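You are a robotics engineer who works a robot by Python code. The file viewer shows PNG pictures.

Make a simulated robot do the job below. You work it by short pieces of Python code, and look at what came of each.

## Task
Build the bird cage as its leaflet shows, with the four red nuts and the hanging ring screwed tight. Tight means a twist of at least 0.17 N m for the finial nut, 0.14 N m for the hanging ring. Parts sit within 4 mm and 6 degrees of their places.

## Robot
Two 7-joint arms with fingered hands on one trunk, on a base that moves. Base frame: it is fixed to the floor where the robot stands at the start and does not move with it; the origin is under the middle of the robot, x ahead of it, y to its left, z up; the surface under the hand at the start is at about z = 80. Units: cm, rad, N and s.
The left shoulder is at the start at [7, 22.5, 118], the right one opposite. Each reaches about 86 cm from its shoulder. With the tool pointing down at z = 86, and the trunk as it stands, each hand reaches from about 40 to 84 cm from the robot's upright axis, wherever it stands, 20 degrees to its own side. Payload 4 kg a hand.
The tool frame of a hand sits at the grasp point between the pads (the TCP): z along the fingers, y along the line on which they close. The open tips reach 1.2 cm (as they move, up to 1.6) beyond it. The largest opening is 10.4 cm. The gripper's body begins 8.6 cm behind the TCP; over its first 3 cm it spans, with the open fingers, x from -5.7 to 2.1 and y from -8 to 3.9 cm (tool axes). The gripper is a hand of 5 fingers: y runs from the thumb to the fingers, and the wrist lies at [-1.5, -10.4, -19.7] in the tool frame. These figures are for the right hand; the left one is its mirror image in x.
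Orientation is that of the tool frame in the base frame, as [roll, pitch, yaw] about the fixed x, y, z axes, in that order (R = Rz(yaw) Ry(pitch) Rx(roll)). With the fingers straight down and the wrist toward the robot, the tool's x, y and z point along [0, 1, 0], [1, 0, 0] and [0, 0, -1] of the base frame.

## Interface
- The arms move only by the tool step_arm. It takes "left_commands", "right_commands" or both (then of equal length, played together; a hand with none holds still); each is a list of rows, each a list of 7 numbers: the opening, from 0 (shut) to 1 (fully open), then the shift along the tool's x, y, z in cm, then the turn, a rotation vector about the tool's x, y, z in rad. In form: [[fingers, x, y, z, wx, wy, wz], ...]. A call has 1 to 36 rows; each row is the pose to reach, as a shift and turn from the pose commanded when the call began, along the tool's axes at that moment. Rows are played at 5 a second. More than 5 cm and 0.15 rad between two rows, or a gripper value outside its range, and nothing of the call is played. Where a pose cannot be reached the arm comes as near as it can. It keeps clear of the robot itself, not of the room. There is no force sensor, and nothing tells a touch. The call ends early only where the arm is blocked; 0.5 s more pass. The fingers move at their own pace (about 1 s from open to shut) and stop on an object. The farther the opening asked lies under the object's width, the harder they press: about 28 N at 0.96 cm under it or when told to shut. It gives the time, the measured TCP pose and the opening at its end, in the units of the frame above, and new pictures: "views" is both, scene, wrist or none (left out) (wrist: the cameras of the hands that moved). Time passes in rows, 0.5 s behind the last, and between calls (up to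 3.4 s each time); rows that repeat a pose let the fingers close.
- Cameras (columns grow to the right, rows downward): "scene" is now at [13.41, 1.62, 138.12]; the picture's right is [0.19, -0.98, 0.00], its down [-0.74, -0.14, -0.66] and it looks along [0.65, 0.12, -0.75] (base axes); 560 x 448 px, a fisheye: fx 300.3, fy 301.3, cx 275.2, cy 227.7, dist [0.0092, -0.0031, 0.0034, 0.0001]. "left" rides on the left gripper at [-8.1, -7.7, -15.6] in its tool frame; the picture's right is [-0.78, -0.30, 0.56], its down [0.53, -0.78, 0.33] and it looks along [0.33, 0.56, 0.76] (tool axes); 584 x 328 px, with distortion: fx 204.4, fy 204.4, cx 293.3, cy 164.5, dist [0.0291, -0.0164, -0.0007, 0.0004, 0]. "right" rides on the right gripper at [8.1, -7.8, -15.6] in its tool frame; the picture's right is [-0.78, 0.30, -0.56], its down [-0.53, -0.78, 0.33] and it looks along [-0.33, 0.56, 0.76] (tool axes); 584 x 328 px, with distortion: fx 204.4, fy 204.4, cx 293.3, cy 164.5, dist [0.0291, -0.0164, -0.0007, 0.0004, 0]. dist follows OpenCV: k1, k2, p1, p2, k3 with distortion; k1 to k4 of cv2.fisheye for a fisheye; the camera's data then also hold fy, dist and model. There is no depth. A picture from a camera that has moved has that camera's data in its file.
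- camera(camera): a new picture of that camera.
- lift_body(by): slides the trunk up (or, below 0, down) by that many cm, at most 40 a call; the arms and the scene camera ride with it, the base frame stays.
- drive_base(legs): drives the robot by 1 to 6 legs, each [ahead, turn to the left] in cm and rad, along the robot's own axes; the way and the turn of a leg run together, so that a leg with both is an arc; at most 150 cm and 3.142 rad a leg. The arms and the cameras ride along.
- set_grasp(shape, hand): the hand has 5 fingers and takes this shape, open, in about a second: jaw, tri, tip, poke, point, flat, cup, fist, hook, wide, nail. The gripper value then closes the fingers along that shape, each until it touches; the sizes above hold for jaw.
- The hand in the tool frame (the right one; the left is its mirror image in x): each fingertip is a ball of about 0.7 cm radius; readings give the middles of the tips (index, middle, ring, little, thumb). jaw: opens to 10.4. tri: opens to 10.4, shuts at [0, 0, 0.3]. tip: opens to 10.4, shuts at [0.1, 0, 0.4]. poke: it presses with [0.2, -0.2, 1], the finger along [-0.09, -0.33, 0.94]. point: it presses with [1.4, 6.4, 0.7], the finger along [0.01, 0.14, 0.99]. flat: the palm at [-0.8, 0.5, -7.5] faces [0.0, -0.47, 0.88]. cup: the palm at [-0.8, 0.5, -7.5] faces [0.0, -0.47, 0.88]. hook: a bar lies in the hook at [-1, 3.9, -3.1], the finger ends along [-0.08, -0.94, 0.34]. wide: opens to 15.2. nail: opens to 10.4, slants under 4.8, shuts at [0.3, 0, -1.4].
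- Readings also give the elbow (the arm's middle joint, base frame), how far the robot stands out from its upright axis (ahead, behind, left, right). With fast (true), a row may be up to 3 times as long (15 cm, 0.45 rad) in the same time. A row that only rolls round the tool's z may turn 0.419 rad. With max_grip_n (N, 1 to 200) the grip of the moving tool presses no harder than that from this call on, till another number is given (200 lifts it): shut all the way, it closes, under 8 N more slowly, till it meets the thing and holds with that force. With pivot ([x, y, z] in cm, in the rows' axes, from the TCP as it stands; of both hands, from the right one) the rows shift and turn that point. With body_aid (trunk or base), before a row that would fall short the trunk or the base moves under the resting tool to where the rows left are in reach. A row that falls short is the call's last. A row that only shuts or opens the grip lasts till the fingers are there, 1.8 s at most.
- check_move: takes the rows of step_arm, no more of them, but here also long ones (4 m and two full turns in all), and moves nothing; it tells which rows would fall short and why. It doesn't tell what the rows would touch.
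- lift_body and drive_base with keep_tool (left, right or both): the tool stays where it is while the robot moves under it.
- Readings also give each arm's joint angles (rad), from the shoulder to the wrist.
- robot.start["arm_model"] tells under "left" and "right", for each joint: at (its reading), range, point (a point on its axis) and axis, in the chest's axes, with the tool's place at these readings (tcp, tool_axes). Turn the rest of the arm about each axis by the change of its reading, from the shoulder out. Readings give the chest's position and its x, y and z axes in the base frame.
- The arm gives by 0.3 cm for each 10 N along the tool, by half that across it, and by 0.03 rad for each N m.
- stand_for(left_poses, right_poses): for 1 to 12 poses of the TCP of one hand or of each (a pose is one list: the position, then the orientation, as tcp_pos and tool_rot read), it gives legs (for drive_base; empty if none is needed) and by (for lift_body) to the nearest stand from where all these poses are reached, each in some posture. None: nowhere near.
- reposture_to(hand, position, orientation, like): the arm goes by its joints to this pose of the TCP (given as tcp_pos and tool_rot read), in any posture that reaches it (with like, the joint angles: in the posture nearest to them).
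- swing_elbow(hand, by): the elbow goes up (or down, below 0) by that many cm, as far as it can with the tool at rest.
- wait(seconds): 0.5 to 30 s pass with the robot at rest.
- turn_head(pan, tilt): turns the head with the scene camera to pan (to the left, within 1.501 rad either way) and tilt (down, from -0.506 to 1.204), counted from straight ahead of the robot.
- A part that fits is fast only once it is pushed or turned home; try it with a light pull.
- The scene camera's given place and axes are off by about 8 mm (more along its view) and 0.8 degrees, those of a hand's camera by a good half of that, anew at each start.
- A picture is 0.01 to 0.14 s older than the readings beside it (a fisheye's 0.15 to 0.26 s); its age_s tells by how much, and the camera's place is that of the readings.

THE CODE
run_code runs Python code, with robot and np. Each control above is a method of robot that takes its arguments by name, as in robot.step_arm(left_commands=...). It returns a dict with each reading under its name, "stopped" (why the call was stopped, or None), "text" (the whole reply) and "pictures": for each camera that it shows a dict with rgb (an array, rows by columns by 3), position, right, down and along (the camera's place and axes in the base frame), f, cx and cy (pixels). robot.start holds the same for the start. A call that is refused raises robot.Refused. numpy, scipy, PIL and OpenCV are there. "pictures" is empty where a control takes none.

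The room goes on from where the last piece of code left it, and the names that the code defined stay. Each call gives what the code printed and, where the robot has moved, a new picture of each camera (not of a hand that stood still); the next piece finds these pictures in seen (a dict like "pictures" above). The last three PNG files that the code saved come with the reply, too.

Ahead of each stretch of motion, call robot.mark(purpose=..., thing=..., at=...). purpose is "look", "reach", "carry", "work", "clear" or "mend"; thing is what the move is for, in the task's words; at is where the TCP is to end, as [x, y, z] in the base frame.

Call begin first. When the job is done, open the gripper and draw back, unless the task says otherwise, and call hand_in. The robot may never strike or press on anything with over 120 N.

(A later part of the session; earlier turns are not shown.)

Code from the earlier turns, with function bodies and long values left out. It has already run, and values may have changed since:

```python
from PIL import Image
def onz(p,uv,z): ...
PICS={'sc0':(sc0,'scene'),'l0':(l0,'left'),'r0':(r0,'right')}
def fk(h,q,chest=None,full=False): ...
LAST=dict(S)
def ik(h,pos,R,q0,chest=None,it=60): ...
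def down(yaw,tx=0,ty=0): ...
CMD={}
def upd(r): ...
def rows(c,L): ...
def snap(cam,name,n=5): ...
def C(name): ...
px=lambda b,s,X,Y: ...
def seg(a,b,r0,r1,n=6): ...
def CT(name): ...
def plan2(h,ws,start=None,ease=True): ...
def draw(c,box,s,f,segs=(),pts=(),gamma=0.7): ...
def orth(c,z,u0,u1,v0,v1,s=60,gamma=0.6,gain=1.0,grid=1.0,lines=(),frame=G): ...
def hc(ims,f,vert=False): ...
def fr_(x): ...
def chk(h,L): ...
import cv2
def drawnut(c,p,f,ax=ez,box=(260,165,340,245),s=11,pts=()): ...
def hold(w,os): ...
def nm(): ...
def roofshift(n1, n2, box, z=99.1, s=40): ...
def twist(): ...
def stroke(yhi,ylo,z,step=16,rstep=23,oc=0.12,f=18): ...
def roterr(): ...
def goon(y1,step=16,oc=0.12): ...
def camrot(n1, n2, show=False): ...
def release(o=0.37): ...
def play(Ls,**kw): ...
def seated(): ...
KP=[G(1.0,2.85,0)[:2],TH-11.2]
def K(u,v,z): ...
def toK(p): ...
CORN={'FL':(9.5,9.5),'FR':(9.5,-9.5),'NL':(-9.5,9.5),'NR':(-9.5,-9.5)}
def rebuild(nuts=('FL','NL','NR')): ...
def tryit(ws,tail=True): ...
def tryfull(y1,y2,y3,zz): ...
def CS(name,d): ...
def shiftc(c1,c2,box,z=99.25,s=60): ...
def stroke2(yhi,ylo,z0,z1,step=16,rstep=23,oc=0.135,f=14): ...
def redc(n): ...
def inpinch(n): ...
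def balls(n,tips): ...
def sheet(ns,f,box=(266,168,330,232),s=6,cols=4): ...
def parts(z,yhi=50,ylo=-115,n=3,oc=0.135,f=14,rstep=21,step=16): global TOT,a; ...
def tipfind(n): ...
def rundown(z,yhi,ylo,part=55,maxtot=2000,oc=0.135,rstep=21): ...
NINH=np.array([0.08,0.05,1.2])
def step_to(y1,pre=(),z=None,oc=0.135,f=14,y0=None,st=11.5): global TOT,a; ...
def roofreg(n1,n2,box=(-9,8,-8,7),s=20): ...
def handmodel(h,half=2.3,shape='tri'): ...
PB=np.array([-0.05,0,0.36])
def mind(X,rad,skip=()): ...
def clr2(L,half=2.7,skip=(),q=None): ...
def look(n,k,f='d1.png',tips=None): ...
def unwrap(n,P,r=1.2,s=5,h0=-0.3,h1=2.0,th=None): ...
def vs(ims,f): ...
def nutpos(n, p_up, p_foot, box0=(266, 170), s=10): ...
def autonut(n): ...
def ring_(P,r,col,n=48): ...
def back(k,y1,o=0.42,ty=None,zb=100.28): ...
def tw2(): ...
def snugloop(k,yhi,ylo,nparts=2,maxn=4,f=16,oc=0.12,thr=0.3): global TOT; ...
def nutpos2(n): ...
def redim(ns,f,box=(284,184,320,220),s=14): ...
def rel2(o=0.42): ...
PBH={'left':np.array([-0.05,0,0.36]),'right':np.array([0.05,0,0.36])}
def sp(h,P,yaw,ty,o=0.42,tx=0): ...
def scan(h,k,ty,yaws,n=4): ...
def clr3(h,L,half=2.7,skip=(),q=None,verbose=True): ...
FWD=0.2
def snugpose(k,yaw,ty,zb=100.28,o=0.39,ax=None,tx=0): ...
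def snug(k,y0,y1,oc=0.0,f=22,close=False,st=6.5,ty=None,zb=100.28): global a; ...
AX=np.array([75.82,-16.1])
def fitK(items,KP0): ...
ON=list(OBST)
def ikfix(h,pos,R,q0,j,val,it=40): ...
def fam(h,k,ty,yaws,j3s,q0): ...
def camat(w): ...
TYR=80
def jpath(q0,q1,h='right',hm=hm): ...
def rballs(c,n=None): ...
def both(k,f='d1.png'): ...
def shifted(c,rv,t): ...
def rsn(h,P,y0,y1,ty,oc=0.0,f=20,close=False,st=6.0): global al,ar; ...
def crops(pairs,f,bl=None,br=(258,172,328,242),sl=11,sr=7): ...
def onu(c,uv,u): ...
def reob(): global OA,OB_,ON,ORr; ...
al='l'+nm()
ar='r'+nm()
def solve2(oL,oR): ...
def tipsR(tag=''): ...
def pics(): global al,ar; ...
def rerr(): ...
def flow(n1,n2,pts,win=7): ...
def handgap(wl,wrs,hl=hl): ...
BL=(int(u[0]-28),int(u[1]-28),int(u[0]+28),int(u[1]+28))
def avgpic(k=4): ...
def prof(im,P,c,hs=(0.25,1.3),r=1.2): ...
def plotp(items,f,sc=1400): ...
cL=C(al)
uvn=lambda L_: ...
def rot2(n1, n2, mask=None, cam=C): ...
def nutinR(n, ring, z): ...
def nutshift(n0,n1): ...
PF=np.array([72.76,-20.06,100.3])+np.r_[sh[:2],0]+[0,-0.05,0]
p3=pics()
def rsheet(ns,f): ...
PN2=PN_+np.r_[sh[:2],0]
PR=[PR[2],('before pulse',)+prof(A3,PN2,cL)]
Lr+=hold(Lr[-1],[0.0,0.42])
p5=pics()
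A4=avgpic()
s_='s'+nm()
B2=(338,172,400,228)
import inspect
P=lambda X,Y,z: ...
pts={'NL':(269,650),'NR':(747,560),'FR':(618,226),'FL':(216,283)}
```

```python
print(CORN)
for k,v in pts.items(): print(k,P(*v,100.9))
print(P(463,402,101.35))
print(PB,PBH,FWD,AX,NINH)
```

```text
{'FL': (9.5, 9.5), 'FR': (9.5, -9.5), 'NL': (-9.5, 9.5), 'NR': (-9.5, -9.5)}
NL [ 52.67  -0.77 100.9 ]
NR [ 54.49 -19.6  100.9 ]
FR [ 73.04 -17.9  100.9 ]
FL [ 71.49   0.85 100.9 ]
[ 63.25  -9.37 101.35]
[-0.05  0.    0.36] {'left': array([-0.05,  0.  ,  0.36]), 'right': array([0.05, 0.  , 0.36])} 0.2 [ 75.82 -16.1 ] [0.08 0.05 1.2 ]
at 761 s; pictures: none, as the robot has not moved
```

```python
print(K(9.5,9.5,0),KP)
fitK([(CORN[k],P(*v,100.9),1) for k,v in pts.items()]+[((0,0),P(463,402,101.35),1)],[63.3,-9.3,5.3]); reob()
s_='s'+nm(); snap('scene',s_); pics()
I=Image.fromarray(PICS[s_][0]['rgb'].astype(np.uint8)).resize((1120,896),Image.BICUBIC); I.save('a.png')
hc([Image.fromarray(PICS[n][0]['rgb'].astype(np.uint8)).resize((876,492),Image.BICUBIC) for n in (al,ar)],'b.png')
print(s_,al,ar)
print({k:LAST[k] for k in LAST if k not in('text','pictures')})
```

```text
[72.31 -0.9   0.  ] [array([ 63.1 , -10.68]), 1.7]
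[62.99 -9.36  5.11] [ 0.01  0.03 -0.12 -0.07  0.25 -0.08  0.12  0.1  -0.26  0.02]
s294 l295 r296
{'stopped': None, 'time_s': 760.7, 'left_tcp_pos': [74.68, -20.1, 106.49], 'left_tool_rot': [-3.138, -0.699, -0.383], 'left_opening': 0.34, 'left_shape': 'tip', 'left_fingertips': [[-0.09, 0.91, 0.37], [0.89, -0.31, -4.71], [2.59, -0.68, -5.52], [3.6, -0.84, -6.23], [0.04, -1.02, 0.29]], 'left_joint angles': [1.632, 0.483, -1.937, 1.501, 1.525, -0.33, -0.801], 'left_elbow': [57.96, 21.83, 132.74], 'right_tcp_pos': [72.76, -20.3, 100.22], 'right_tool_rot': [-3.118, -1.392, 1.076], 'right_opening': 4.33, 'right_shape': 'tip', 'right_fingertips': [[-0.01, 2.92, 0.34], [-0.9, -0.38, -4.69], [-2.53, -0.67, -5.51], [-3.58, -0.83, -6.15], [0.11, -3.03, 0.29]], 'right_joint angles': [0.831, 0.538, -1.332, 1.36, -1.642, -0.159, -2.176], 'right_elbow': [28.12, -46.61, 112.0], 'trunk travel left (down, up)': [-80.9, 13.1], 'robot x, y, heading': [11.97, -2.0, -0.306], 'stands out': [68.4, 27.0, 43.9, 45.3], 'chest position': [11.78, -1.7, 131.41], 'chest axes': [[0.9542, -0.2991, -0.0002], [0.2991, 0.9542, 0.0001], [0.0002, -0.0001, 1.0]], 'head pan, tilt': [0.188, 0.846], 'arm_model': {'left': {'at': [0.90478, 0.98192, -0.30281, 2.02999, 1.05453, -1.81567, 0.56217], 'range': [[-1.15192, 2.96706], [-0.40143, 2.56563], [-2.56563, 2.56563], [0.03491, 2.51327], [-2.86234, 2.86234], [-2.00713, 2.00713], [-3.00197, 3.00197]], 'point': [[6.98, 15.49, 0.01], [6.98, 22.49, 0.01], [11.3, 30.72, -3.38], [22.96, 49.6, -10.11], [29.49, 45.81, -3.38], [40.24, 34.91, 11.12], [43.55, 34.91, 6.73]], 'axis': [[0.0, -1.0, -0.0001], [0.6177, -0.0001, 0.7864], [-0.4368, -0.8316, 0.3429], [0.4401, -0.53, -0.7249], [-0.5097, 0.5171, -0.6876], [-0.4256, -0.8461, -0.3208], [-0.6018, -0.0001, 0.7986]], 'slides':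 [False, False, False, False, False, False, False], 'tcp': [50.68, 33.41, -8.61], 'tool_axes': [[-0.0001, 1.0, 0.0], [1.0, 0.0001, 0.0], [0.0, 0.0, -1.0]]}, 'right': {'at': [1.61809, 0.39375, -1.19677, 1.50587, -2.12564, 1.63747, -2.15374], 'range': [[-1.15192, 2.96706], [-0.40143, 2.56563], [-2.56563, 2.56563], [0.03491, 2.51327], [-2.86234, 2.86234], [-2.00713, 2.00713], [-3.00197, 3.00197]], 'point': [[6.98, -15.51, 0.01], [6.98, -22.51, 0.01], [16.11, -26.31, 0.44], [38.1, -33.46, 2.21], [43.85, -26.07, 6.06], [52.25, -8.51, 14.16], [55.56, -8.51, 9.76]], 'axis': [[0.0, -1.0, -0.0001], [0.0475, 0.0001, -0.9989], [0.9224, -0.3837, 0.0438], [-0.1842, -0.3375, 0.9231], [0.3985, 0.8329, 0.384], [-0.6667, 0.5506, -0.5024], [0.6019, 0.0002, -0.7985]], 'slides': [False, False, False, False, False, False, False], 'tcp': [62.69, -7.01, -5.57], 'tool_axes': [[0.0, 1.0, 0.0002], [1.0, 0.0, 0.0001], [0.0001, 0.0002, -1.0]]}}, "left joints allow a turn about the tool's z of": [2.967, 0.0], "right joints allow a turn about the tool's z of": [0.0, -1.222], 'left hand out of reach, approached as far as the arm can': 'row 3 (row 3: joint 3, 5 at its end (1 is at the shoulder); short by 0.5 cm and 0.0 rad)'}
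at 761 s; pictures: a.png, b.png
```

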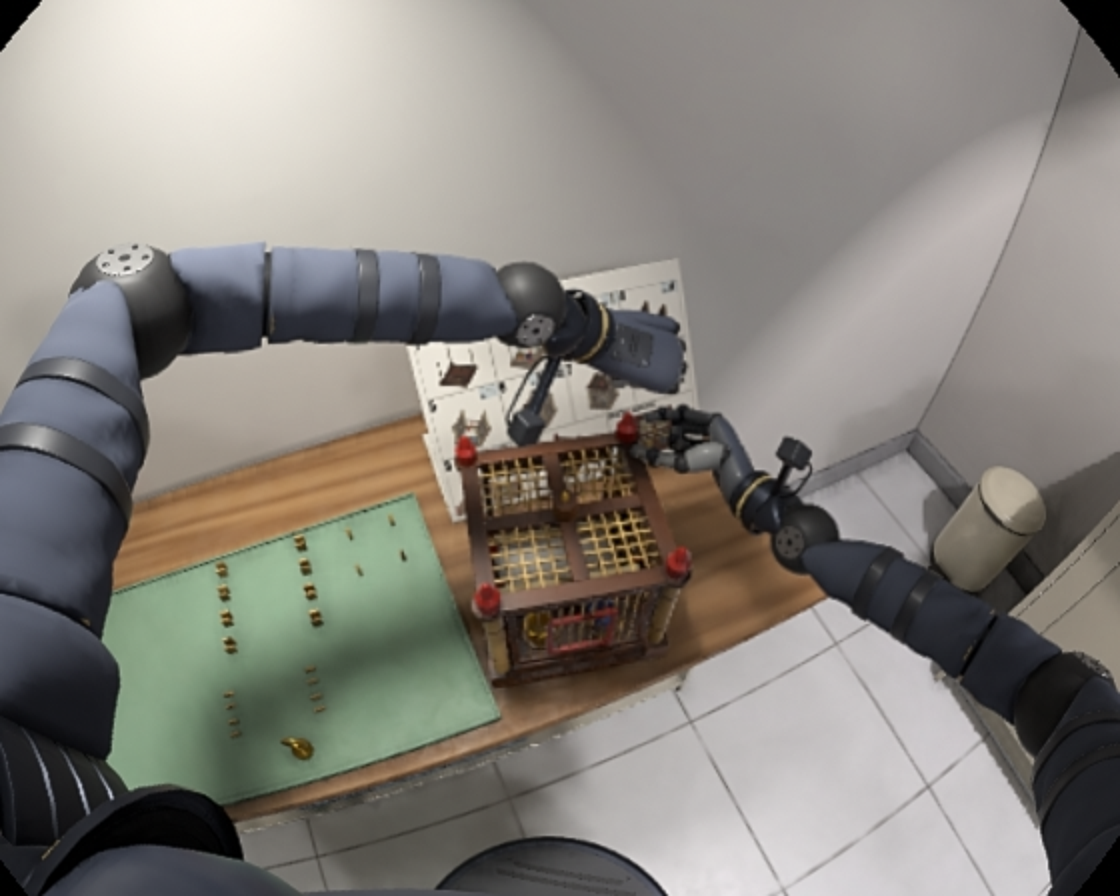

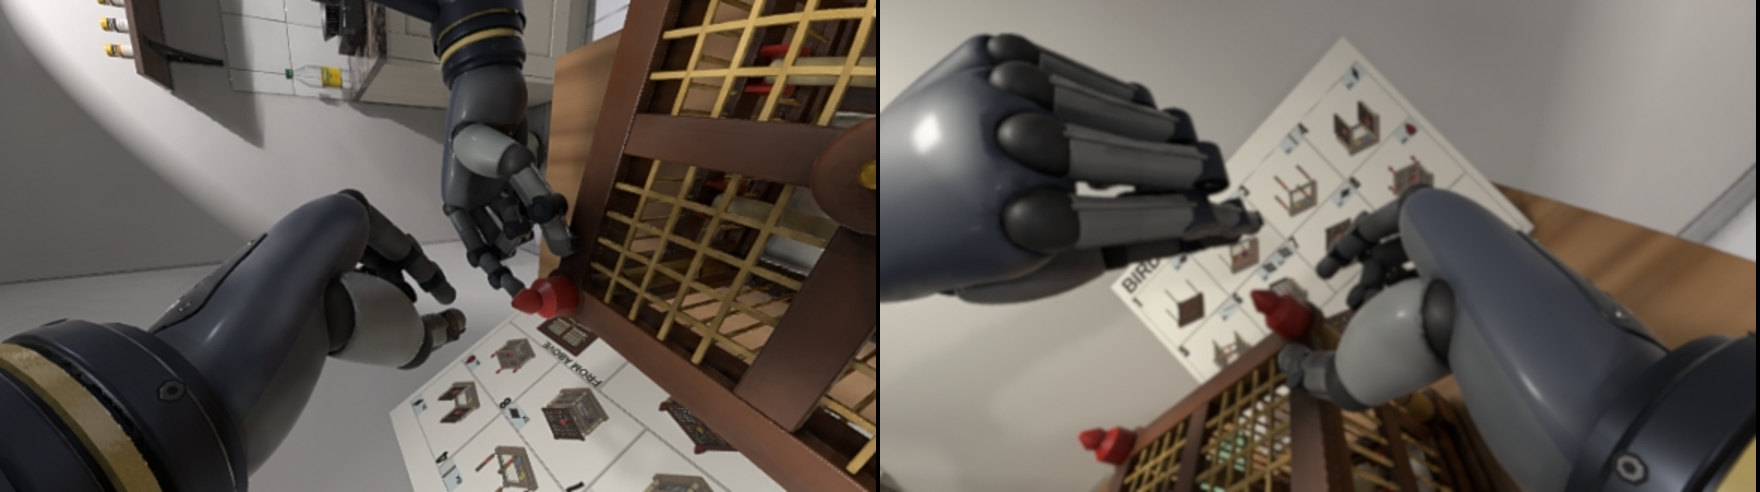

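```python
FWD=0
print(down(-27,0,80).round(2))
q0=np.array(LAST['left_joint angles'])
def scanK(k,tys,yaws,q0=q0):
    ax=K(*CORN[k],0)[:2]; hm=handmodel('left',2.7,'tip'); h_=hm[hm[:,2]<-1.0]
    for ty in tys:
        out=[]; q=q0.copy()
        for y in yaws:
            w=sp('left',np.r_[ax,100.28],y,ty); R=down(*w[3:6]); q,e,er,mg=ik('left',w[:3],R,q,it=40)
            pts=fk('left',q,None,True)[2]; arm=np.array(seg(pts[3],pts[5],4.8,3.4,10))
            d,n,j=mind(np.r_[h_[:,:3]@R.T+w[:3],arm[:,:3]],np.r_[h_[:,3],arm[:,3]],())
            out.append('%d:%.1f%s m%.2f j6 %.1f%s'%(y,d,str(n)[:6],mg,q[5],' ERR' if e>0.2 else ''))
        print(k,ty,' | '.join(out))
print(ON)
scanK('FL',[43,55,65],range(-120,-10,15))
scanK('NL',[43,55,65],range(-120,10,15))
scanK('NR',[43,55,65],range(-150,-40,15))
```

```text
[[ 0.08  0.89  0.45]
 [ 0.15 -0.45  0.88]
 [ 0.98  0.   -0.17]]
['leaf_0.00', 'leaf_0.03', 'leaf_0.07', 'leaf_0.10', 'leaf_0.14', 'leaf_0.17', 'leaf_0.21', 'leaf_0.24', 'leaf_0.28', 'leaf_0.31', 'leaf_0.34', 'leaf_0.38', 'leaf_0.41', 'leaf_0.45', 'leaf_0.48', 'leaf_0.52', 'leaf_0.55', 'leaf_0.59', 'leaf_0.62', 'leaf_0.66', 'leaf_0.69', 'leaf_0.72', 'leaf_0.76', 'leaf_0.79', 'leaf_0.83', 'leaf_0.86', 'leaf_0.90', 'leaf_0.93', 'leaf_0.97', 'leaf_1.00', 'ring_0', 'ring_1', 'ring_2', 'ring_3', 'ring_4', 'ring_5', 'ring_6', 'ring_7', 'ring_8', 'ring_9', 'ring_10', 'ring_11', 'ring_b', 'roof_0', 'roof_1', 'roof_2', 'roof_3', 'roof_4', 'roof_5', 'roof_6', 'roof_7', 'roof_8', 'roof_9', 'roof_10', 'roof_11', 'roof_12', 'roof_13', 'roof_14', 'roof_15', 'roof_16', 'tubeFL', 'discFL_0', 'discFL_1', 'discFL_2', 'discFL_3', 'discFL_4', 'discFL_5', 'nutFL', 'tubeFR', 'discFR_0', 'discFR_1', 'discFR_2', 'discFR_3', 'discFR_4', 'discFR_5', 'nutFR', 'tubeNL', 'discNL_0', 'discNL_1',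 'discNL_2', 'discNL_3', 'discNL_4', 'discNL_5', 'nutNL', 'tubeNR', 'discNR_0', 'discNR_1', 'discNR_2', 'discNR_3', 'discNR_4', 'discNR_5', 'nutNR', 'wall_01u', 'wall_01v', 'wall_0-1u', 'wall_0-1v', 'wall_11u', 'wall_11v', 'wall_1-1u', 'wall_1-1v', 'wall_21u', 'wall_21v', 'wall_2-1u', 'wall_2-1v', 'wall_31u', 'wall_31v', 'wall_3-1u', 'wall_3-1v', 'wall_41u', 'wall_41v', 'wall_4-1u', 'wall_4-1v', 'boss']
FL 43 -120:1.8roof_1 m0.74 j6 -0.5 | -105:1.8roof_1 m0.60 j6 -0.4 | -90:1.8roof_1 m0.50 j6 -0.7 | -75:1.8roof_1 m0.46 j6 -1.0 | -60:1.3nutNL m0.47 j6 -1.2 | -45:1.9roof_1 m0.50 j6 -1.5 | -30:1.9roof_1 m0.29 j6 -1.7 | -15:1.9nutFL m0.21 j6 -1.8
FL 55 -120:1.4roof_1 m0.37 j6 0.2 | -105:1.4roof_1 m0.55 j6 -0.2 | -90:1.3roof_1 m0.46 j6 -0.6 | -75:1.4roof_1 m0.43 j6 -1.0 | -60:-1.8nutNL m0.46 j6 -1.3 | -45:1.3roof_1 m0.51 j6 -1.5 | -30:1.3roof_7 m0.43 j6 -1.6 | -15:1.3roof_4 m0.32 j6 -1.6
FL 65 -120:1.0roof_1 m0.68 j6 0.2 | -105:0.9roof_1 m0.54 j6 -0.2 | -90:0.9roof_1 m0.45 j6 -0.6 | -75:1.0roof_1 m0.44 j6 -0.8 | -60:-1.8nutNL m0.49 j6 -1.0 | -45:-1.8roof_1 m0.55 j6 -1.2 | -30:-2.0roof_7 m0.42 j6 -1.4 | -15:-1.9roof_4 m0.29 j6 -1.6
NL 43 -120:1.9nutNL m0.11 j6 -0.4 | -105:1.9nutNL m0.02 j6 -0.7 | -90:1.9nutNL m0.01 j6 -1.1 ERR | -75:1.9nutNL m0.01 j6 -1.4 ERR | -60:1.8roof_1 m0.04 j6 -1.6 | -45:1.8roof_1 m0.13 j6 -1.6 | -30:1.8roof_1 m0.26 j6 -1.6 | -15:1.8roof_1 m0.16 j6 -1.7 | 0:1.8roof_1 m0.07 j6 -1.8
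NL 55 -120:2.2nutNL m0.10 j6 -0.3 | -105:2.2nutNL m0.02 j6 -0.7 | -90:2.1roof_1 m0.01 j6 -1.0 ERR | -75:1.7roof_1 m0.02 j6 -1.3 | -60:1.4roof_1 m0.10 j6 -1.4 | -45:1.4roof_1 m0.22 j6 -1.4 | -30:1.4roof_1 m0.28 j6 -1.6 | -15:1.3roof_1 m0.16 j6 -1.7 | 0:1.4roof_1 m0.05 j6 -1.9
NL 65 -120:2.3nutNL m0.13 j6 -0.2 | -105:2.3nutNL m0.06 j6 -0.6 | -90:1.9roof_1 m0.04 j6 -1.0 | -75:1.4roof_1 m0.08 j6 -1.2 | -60:1.0roof_1 m0.18 j6 -1.3 | -45:0.9roof_1 m0.31 j6 -1.4 | -30:1.0roof_1 m0.29 j6 -1.5 | -15:0.9roof_1 m0.16 j6 -1.7 | 0:1.0roof_1 m0.05 j6 -1.9
NR 43 -150:1.3nutNL m0.65 j6 -0.6 | -135:1.9roof_3 m0.52 j6 -0.6 | -120:1.9roof_4 m0.43 j6 -0.8 | -105:1.9roof_4 m0.39 j6 -1.1 | -90:1.9nutNR m0.41 j6 -1.3 | -75:1.9nutNR m0.47 j6 -1.5 | -60:1.9nutNR m0.34 j6 -1.6 | -45:1.9nutNR m0.17 j6 -1.7
NR 55 -150:-1.8nutNL m0.35 j6 0.1 | -135:1.5roof_4 m0.47 j6 -0.4 | -120:1.5roof_4 m0.38 j6 -0.8 | -105:1.5roof_4 m0.37 j6 -1.0 | -90:1.8roof_4 m0.41 j6 -1.2 | -75:2.2nutNR m0.44 j6 -1.4 | -60:2.2nutNR m0.27 j6 -1.5 | -45:2.2nutNR m0.13 j6 -1.7
NR 65 -150:-1.8nutNL m0.56 j6 0.1 | -135:1.1roof_4 m0.46 j6 -0.3 | -120:1.1roof_4 m0.39 j6 -0.6 | -105:1.1roof_4 m0.38 j6 -0.9 | -90:1.6roof_4 m0.45 j6 -1.0 | -75:2.1roof_3 m0.40 j6 -1.2 | -60:2.3nutNR m0.26 j6 -1.4 | -45:2.3nutNR m0.11 j6 -1.6
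at 761 s; pictures: none, as the robot has not moved
```

```python
AX=K(*CORN['FL'],0)[:2]+[0.35,0.05]; print(AX)
w1=sp('left',np.r_[AX,101.3],-32,43)
Ll=plan2('left',[dict(p=w1[:3]+[-0.5,-2,5.2],yaw=-45,ty=43,o=0.42,v=4,w=8),dict(p=w1[:3],yaw=-32,v=2.0,w=5)])
print(len(Ll)); clr3('left',Ll); chk('left',Ll)
Lr=plan2('right',[dict(t=[0,0,-4],d=[0,0,0.5],v=2),dict(p=[60,-40,103],v=4)])
print(len(Lr)); clr3('right',Lr); chk('right',Lr)
print(min(handgap(a_,[b_]) for a_,b_ in zip(Ll,Lr)))
```

```text
[71.95  1.  ]
12
worst (1.85, 'nutFL', 11, [0.0, -3.9, -2.2]) margin 0.34 ikerr 0.0 j6 [-0.4 -0.7 -1.  -1.3 -1.5 -1.6] dq 0.25 wrist-sh 38 q [ 1.2   0.62 -1.57  1.89  0.29 -1.67  0.78] elb [ 55.  27. 121.]
every row is in reach
left fingertips at the last pose, as now bent (base frame): [[72.7, 0.5, 101.2], [70.3, -1.2, 105.6], [70.2, -0.5, 107.3], [70.3, -0.2, 108.6], [71.1, 1.5, 101.4]]
7
worst (2.55, 'roof_0', 0, [-0.0, -3.9, -2.2]) margin 0.67 ikerr 0.0 j6 [-0.2 -0.2 -0.3 -0.3 -0.4 -0.5 -0.5] dq 0.14 wrist-sh 48 q [ 1.13  1.1  -1.82  1.55 -2.19 -0.53 -1.36] elb [ 17. -57. 124.]
every row is in reach
right fingertips at the last pose, as now bent (base frame): [[62.8, -41.0, 102.9], [57.5, -44.1, 102.9], [56.7, -44.9, 101.5], [56.2, -45.6, 100.5], [57.5, -38.4, 102.9]]
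5.431556565393194
at 761 s; pictures: scene
```

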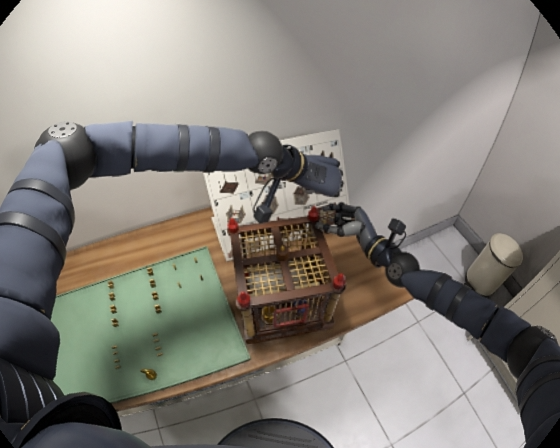

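```python
robot.mark(purpose='reach',thing='far-left red nut',at=[round(float(x),1) for x in w1[:3]])
play({'left':np.array(Ll),'right':np.array(Lr)})
a='l'+nm(); snap('left',a); print(a)
p=np.r_[AX,99.35]
drawnut(CT(a),p,'a.png',box=(266,165,346,245),s=10)
```

```text
left t 764.3 cmd [ 71.84   0.82 101.6  -32.    -0.    43.     0.42] | err [-0.   -0.14  0.09] rot [-0.04 -0.01  0.02] open 4.1 q [ 1.29  0.62 -1.68  1.89  0.34 -1.64  0.85] elb [56.0, 26.16, 123.33]
right t 764.3 cmd [ 60.   -40.   103.   -27.    -0.    80.     0.42] | err [ 0.01 -0.06  0.07] rot [-0.15  0.23 -0.01] open 4.33 q [ 1.12  1.1  -1.8   1.55 -2.21 -0.52 -1.35] elb [17.22, -57.03, 123.56]
l297
at 764 s; pictures: scene, right, left, a.png
```

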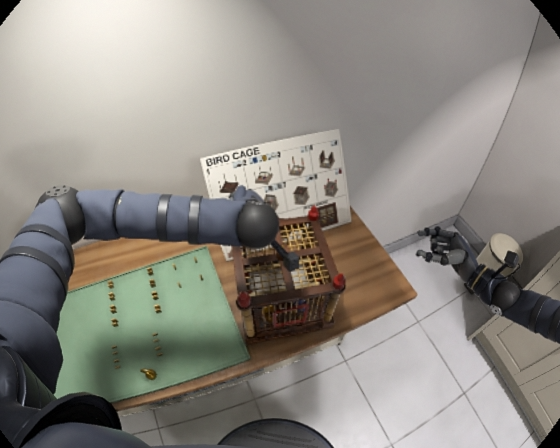

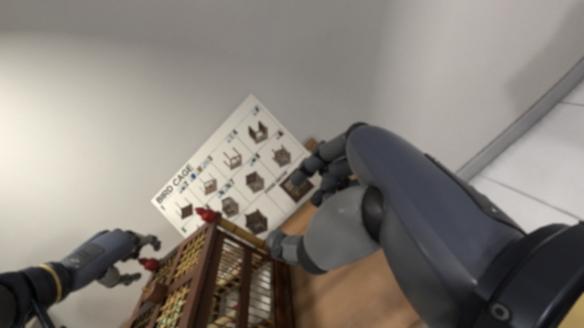

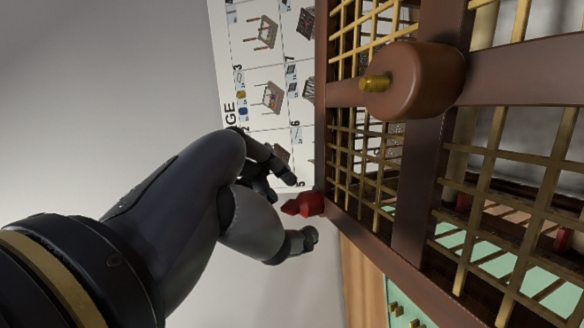

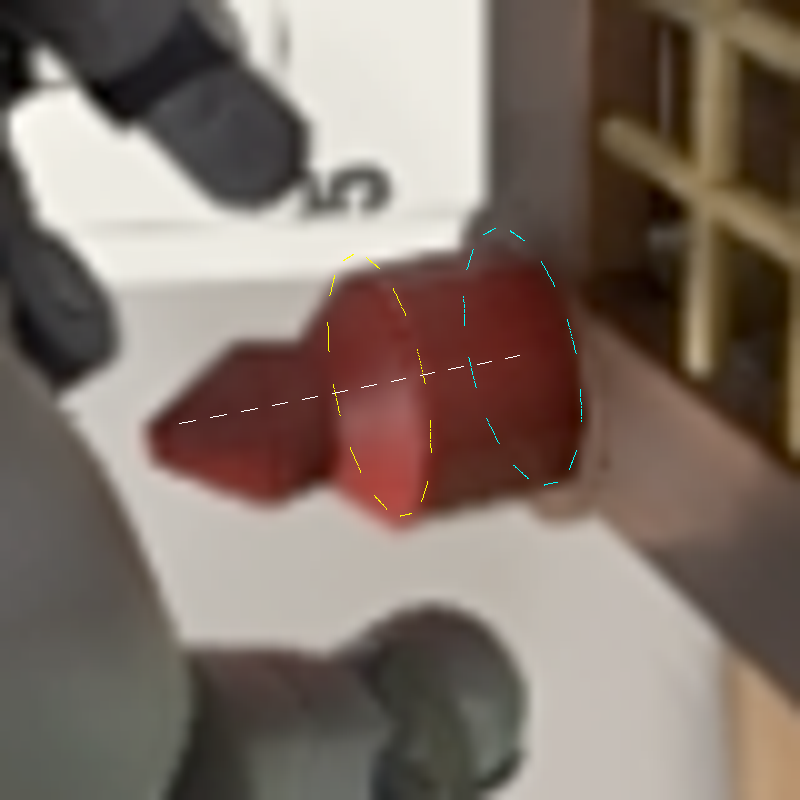

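```python
c=CT(a)
lines=[(K(u,-10,99.3),K(u,10,99.3),'cyan') for u in (-1,1,8.6,10.4)]+[(K(-10,v,99.3),K(10,v,99.3),'cyan') for v in (-1,1,8.6,10.4)]
orth(c,99.3,-5,13,-5,13,s=50,frame=K,lines=lines).save('a.png')
segs=[]
for h_,r_ in ((99.3,1.3),(101.35,1.3),(102.5,0.3)):
    t=np.linspace(0,2*np.pi,49); Pp=[K(r_*np.cos(x),r_*np.sin(x),h_) for x in t]; segs+=[(Pp[i],Pp[i+1],'cyan') for i in range(0,48,2)]
draw(c,(340,20,490,140),6,'b.png',segs,(),gamma=0.7)
```

```text
at 764 s; pictures: a.png, b.png
```

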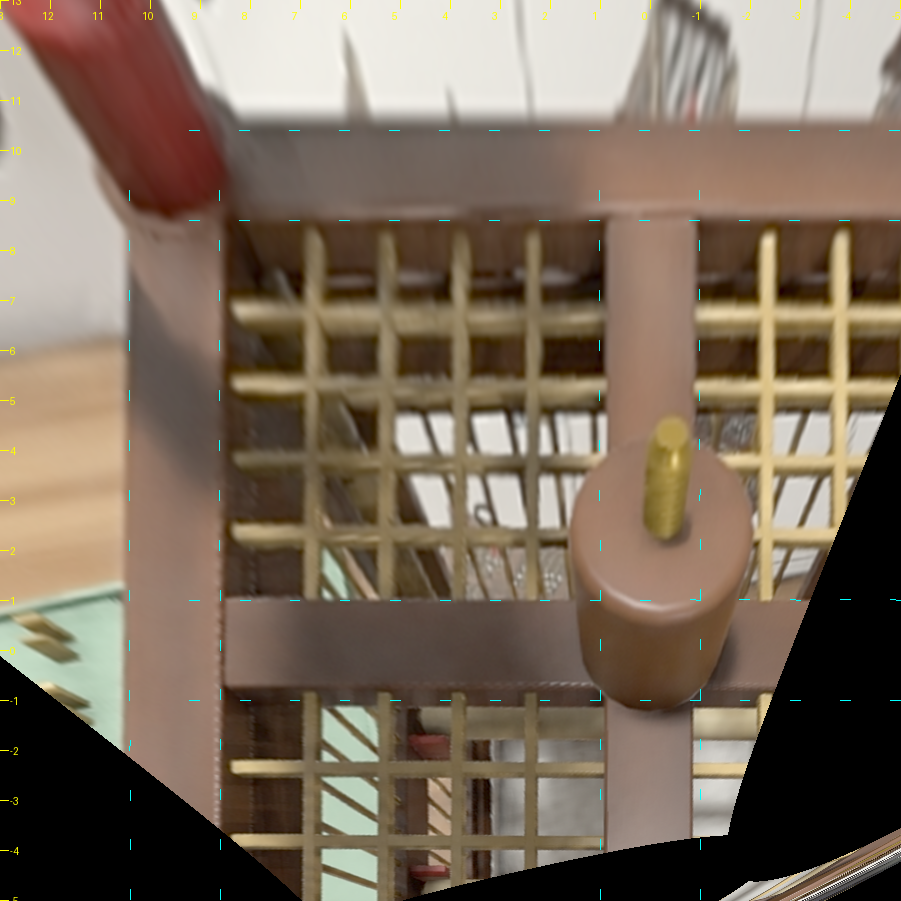

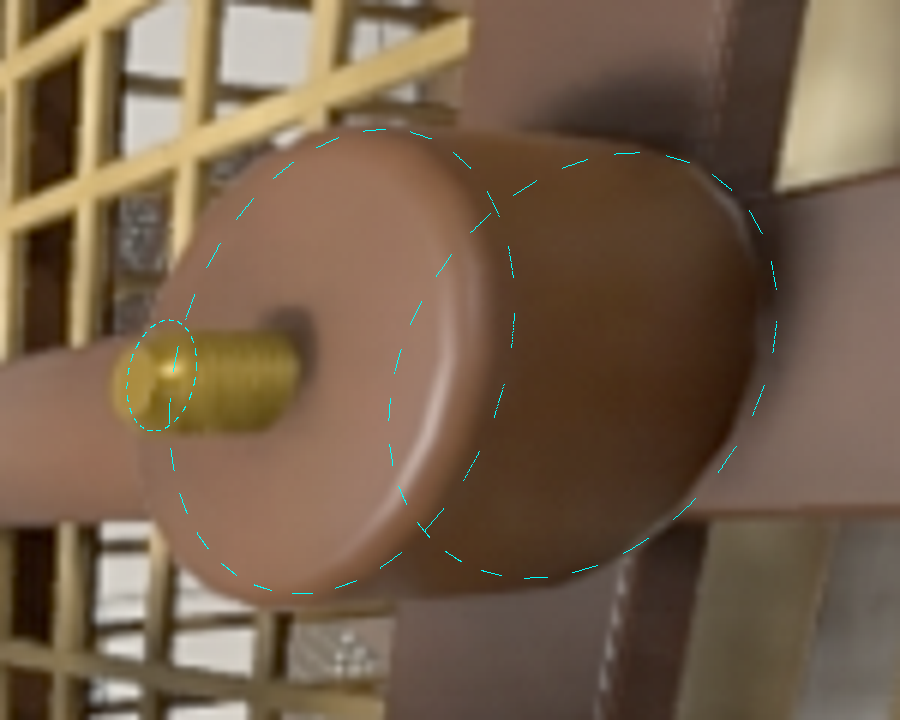

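```python
def lp(n=2):
    a='l'+nm(); snap('left',a,n); T=np.array(LAST['left_fingertips'])[[0,4]]; g=np.linalg.norm(T[0]-T[1]); d=tw2()
    print('   ',a,'t',LAST['time_s'],'yaw',CMD['left'][3].round(1),T.tolist(),'gap',g.round(2),'tw',d); return a,g,d
def qplay(L,**kw):
    L=np.array(L); r=upd(robot.step_arm(left_commands=rows(CMD['left'],L),**kw)); CMD['left']=L[-1].copy()
    if r.get('stopped') or 'out of reach' in r['text'] or 'blocked' in r['text']: raise RuntimeError(r['text'][:400])
def tp(y,ty,o,zb=100.28): return sp('left',np.r_[AX,zb],y,ty,o)
def turn(y1,ty=None,o=0.0,st=7.0,zb=100.28):
    w=CMD['left']; ty=w[5] if ty is None else ty; n=int(np.ceil(abs(y1-w[3])/st-1e-6))
    return [tp(w[3]+(y1-w[3])*(i+1)/n,w[5]+(ty-w[5])*(i+1)/n,o,zb) for i in range(n)]
def wind(y1,f,part=24,lim=0.55,pre=(),fl=6):
    ns=[]; qplay(list(pre)+hold(pre[-1] if len(pre) else CMD['left'],[0.0]),max_grip_n=fl); a,g,d=lp(); ns.append(a); stall=False
    if 3.2<g<3.95 and abs(d[0])<0.45:
        while CMD['left'][3]>y1+1:
            y=CMD['left'][3]; n=int(np.ceil((y-y1)/part-1e-6)); qplay(turn(y-(y-y1)/n),max_grip_n=f); a,g,d=lp(); ns.append(a)
            if abs(d[0])>lim or g<2.3 or abs(d[1])>0.7: stall=True; break
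    else: print('pinch off centre')
    qplay(hold(CMD['left'],[0.38])); a,g,d=lp(5); ns.append(a); return ns,stall
AX=K(9.68,9.55,0)[:2]
robot.mark(purpose='work',thing='far-left red nut',at=[round(float(x),1) for x in tp(-104,43,0)[:3]])
ns,stall=wind(-104,14,pre=[tp(-32,43,0.40,100.8),tp(-32,43,0.36,100.35),tp(-32,43,0.30)])
print(ns,stall); sheet(ns,'a.png',cols=3,s=7); redim(ns,'b.png',s=10)
```

```text
l298 t 766.7 yaw -32.0 [[0.0, 1.84, 0.4], [0.02, -1.75, 0.28]] gap 3.59 tw (-0.02, 0.12)
    l299 t 768.0 yaw -56.0 [[0.02, 1.71, 0.36], [-0.02, -1.65, 0.24]] gap 3.36 tw (0.04, 0.12)
    l300 t 769.2 yaw -80.0 [[-0.1, 1.65, 0.35], [-0.28, -1.53, 0.17]] gap 3.19 tw (0.18, 0.18)
    l301 t 770.5 yaw -104.0 [[-0.08, 1.26, 0.25], [-0.18, -1.04, 0.13]] gap 2.31 tw (0.1, 0.12)
    l302 t 771.9 yaw -104.0 [[0.0, 2.69, 0.39], [0.02, -2.85, 0.27]] gap 5.54 tw (-0.02, 0.12)
['l298', 'l299', 'l300', 'l301', 'l302'] False
at 772 s; pictures: scene, left, a.png, b.png
```

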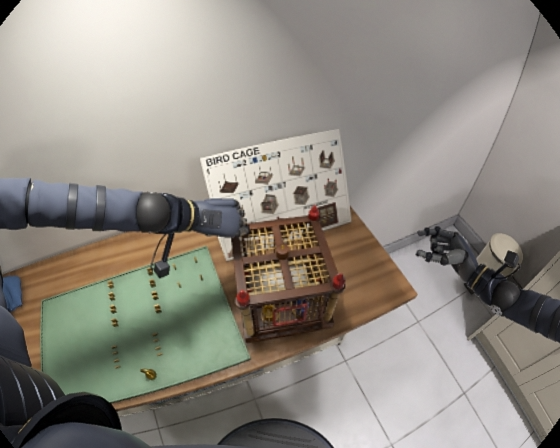

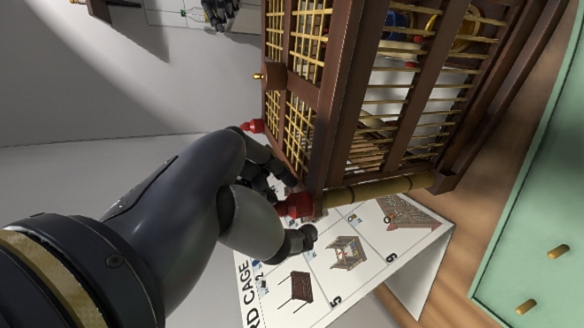

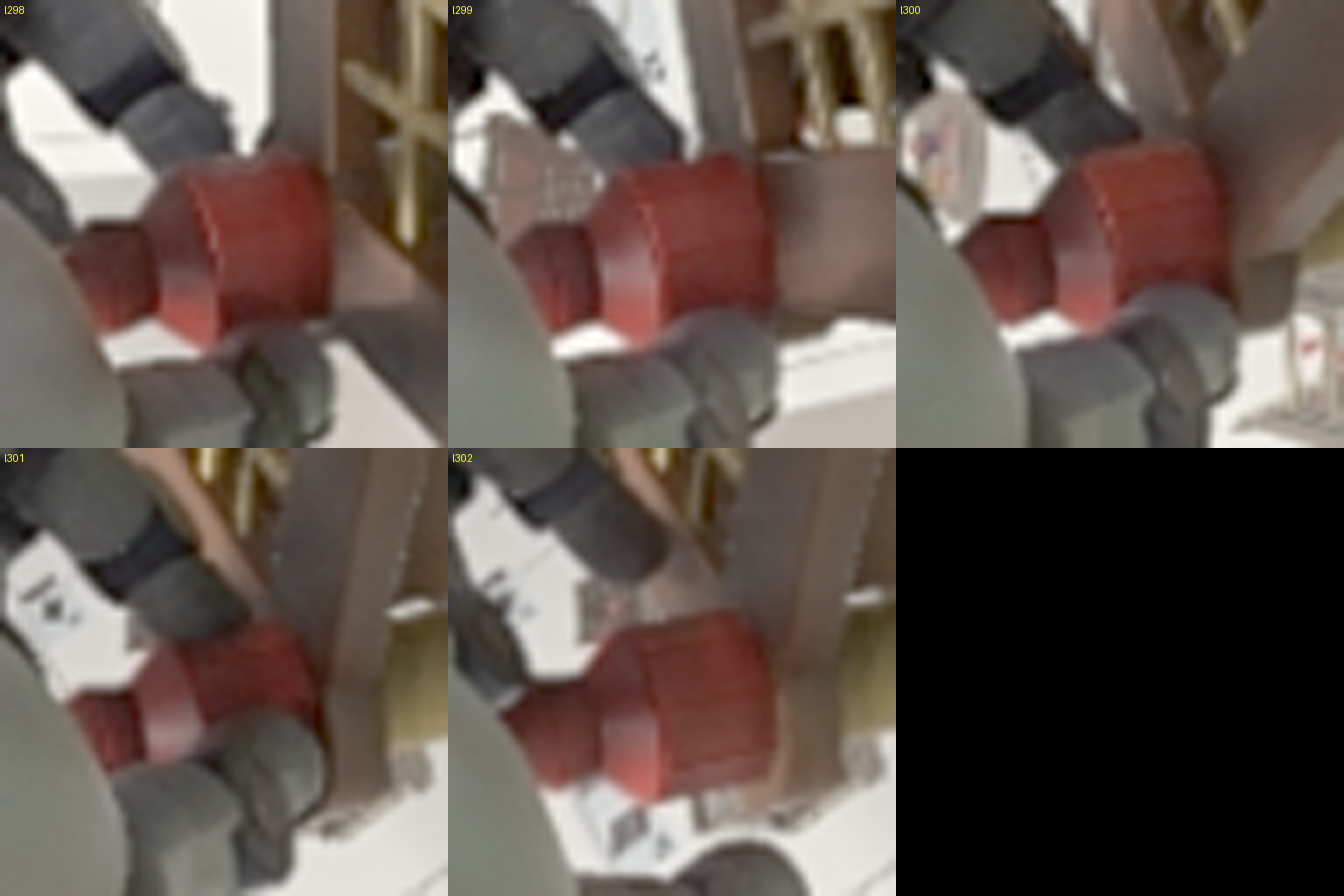

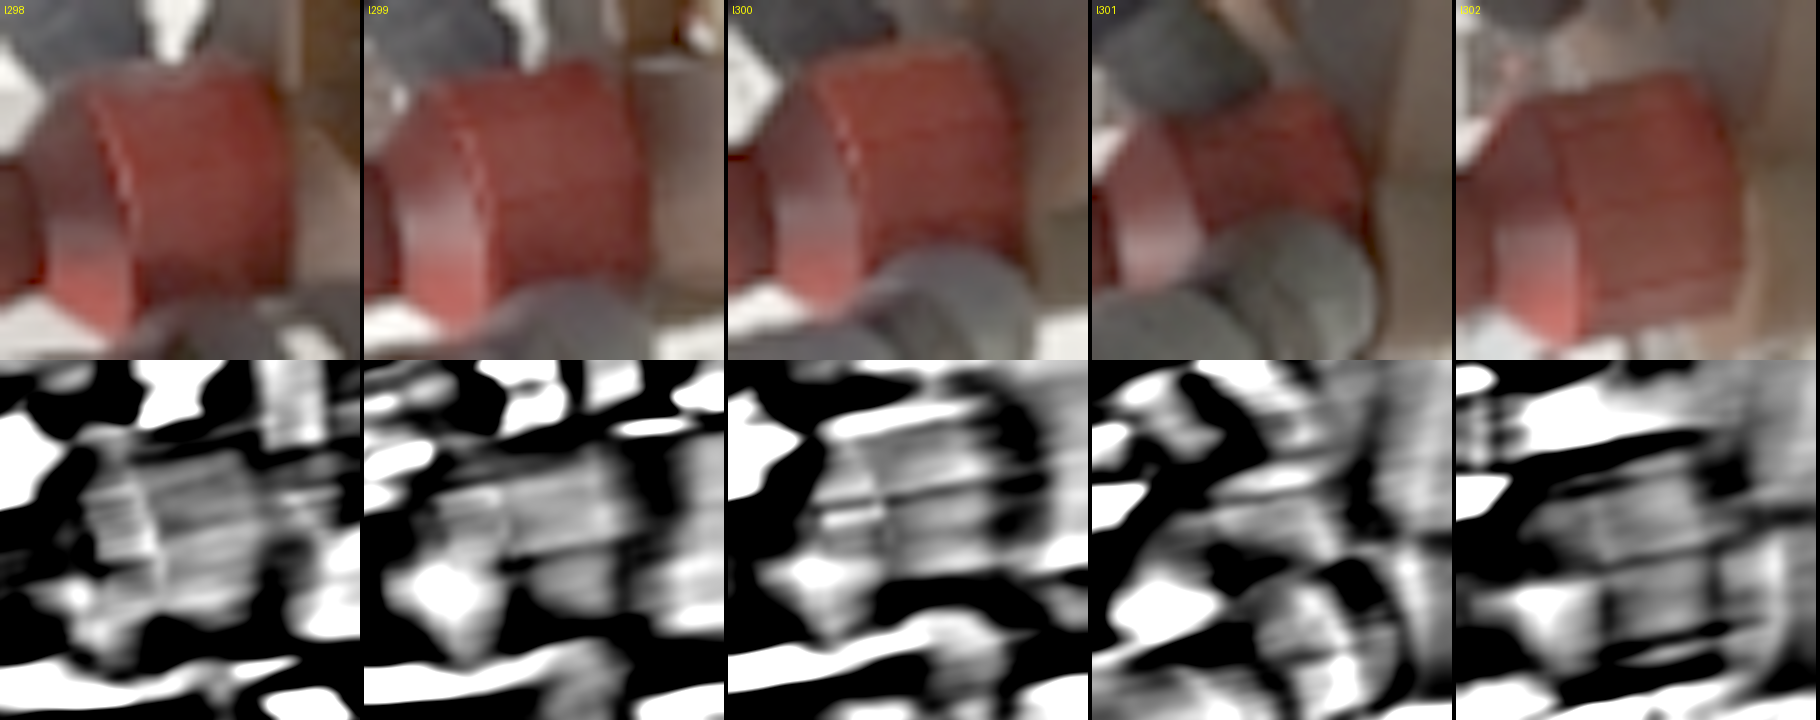

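```python
lines=[(K(u,-10,99.3),K(u,10,99.3),'cyan') for u in (-0.88,0.88,8.6,10.4)]+[(K(-10,v,99.3),K(10,v,99.3),'cyan') for v in (-0.88,0.88,8.6,10.4)]
hc([orth(CT(n),99.3,-3,13,-3,13,s=36,frame=K,lines=lines) for n in ('l299','l300','l302')],'a.png')
ims=[]
for n in ('l298','l299','l300','l302'):
    drawnut(CT(n),np.r_[AX,99.35],'t.png',box=(272,175,332,235),s=8); ims.append(Image.open('t.png').copy())
hc(ims,'b.png')
s_='s'+nm(); snap('scene',s_)
hc([Image.fromarray(cv2.resize(PICS[n][0]['rgb'][200:350,215:365],None,fx=6,fy=6,interpolation=cv2.INTER_CUBIC)) for n in ('s294',s_)],'c.png')
```

```text
at 772 s; pictures: t.png, b.png, c.png
```

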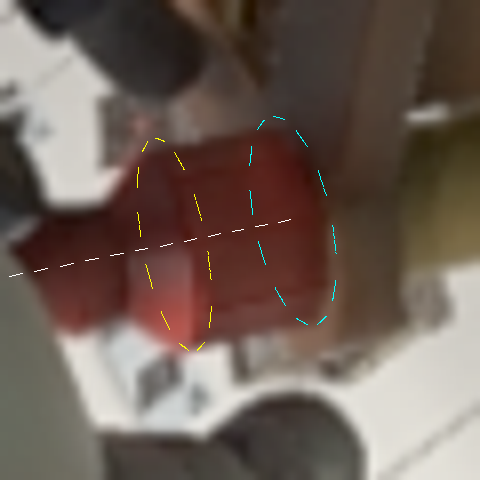

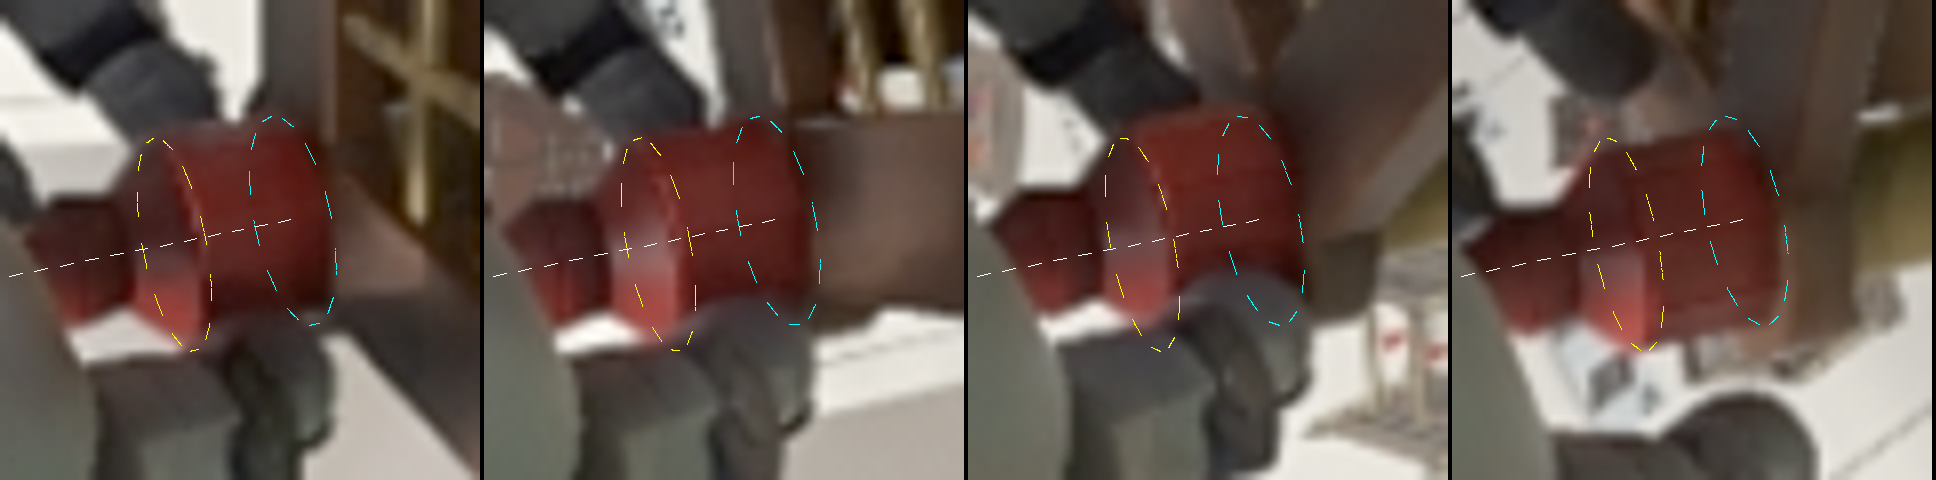

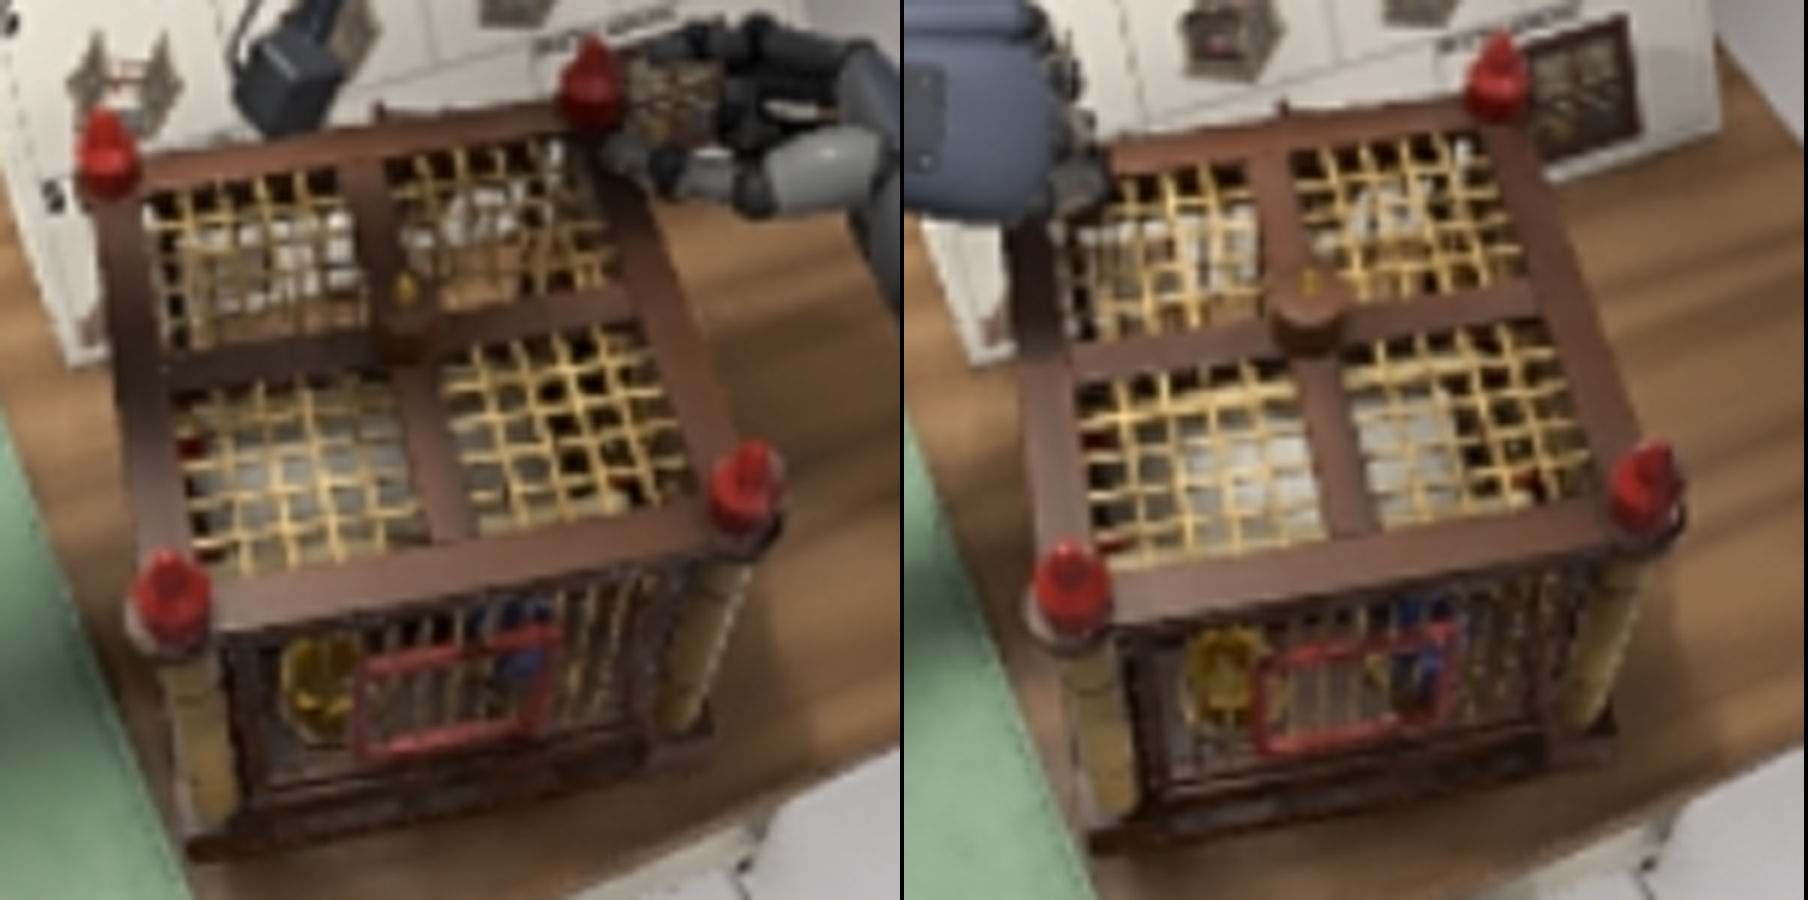

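View a.png

```text
The path a.png is not an absolute path, it should start with `/`. Maybe you meant /a.png?
```

```python
hc([orth(CT(n),99.3,-3,13,-3,13,s=36,frame=K,lines=lines) for n in ('l299','l300','l302')],'a.png')
import os; print(os.getcwd())
```

```text
/workdir/runs/start0
at 772 s; pictures: a.png
```

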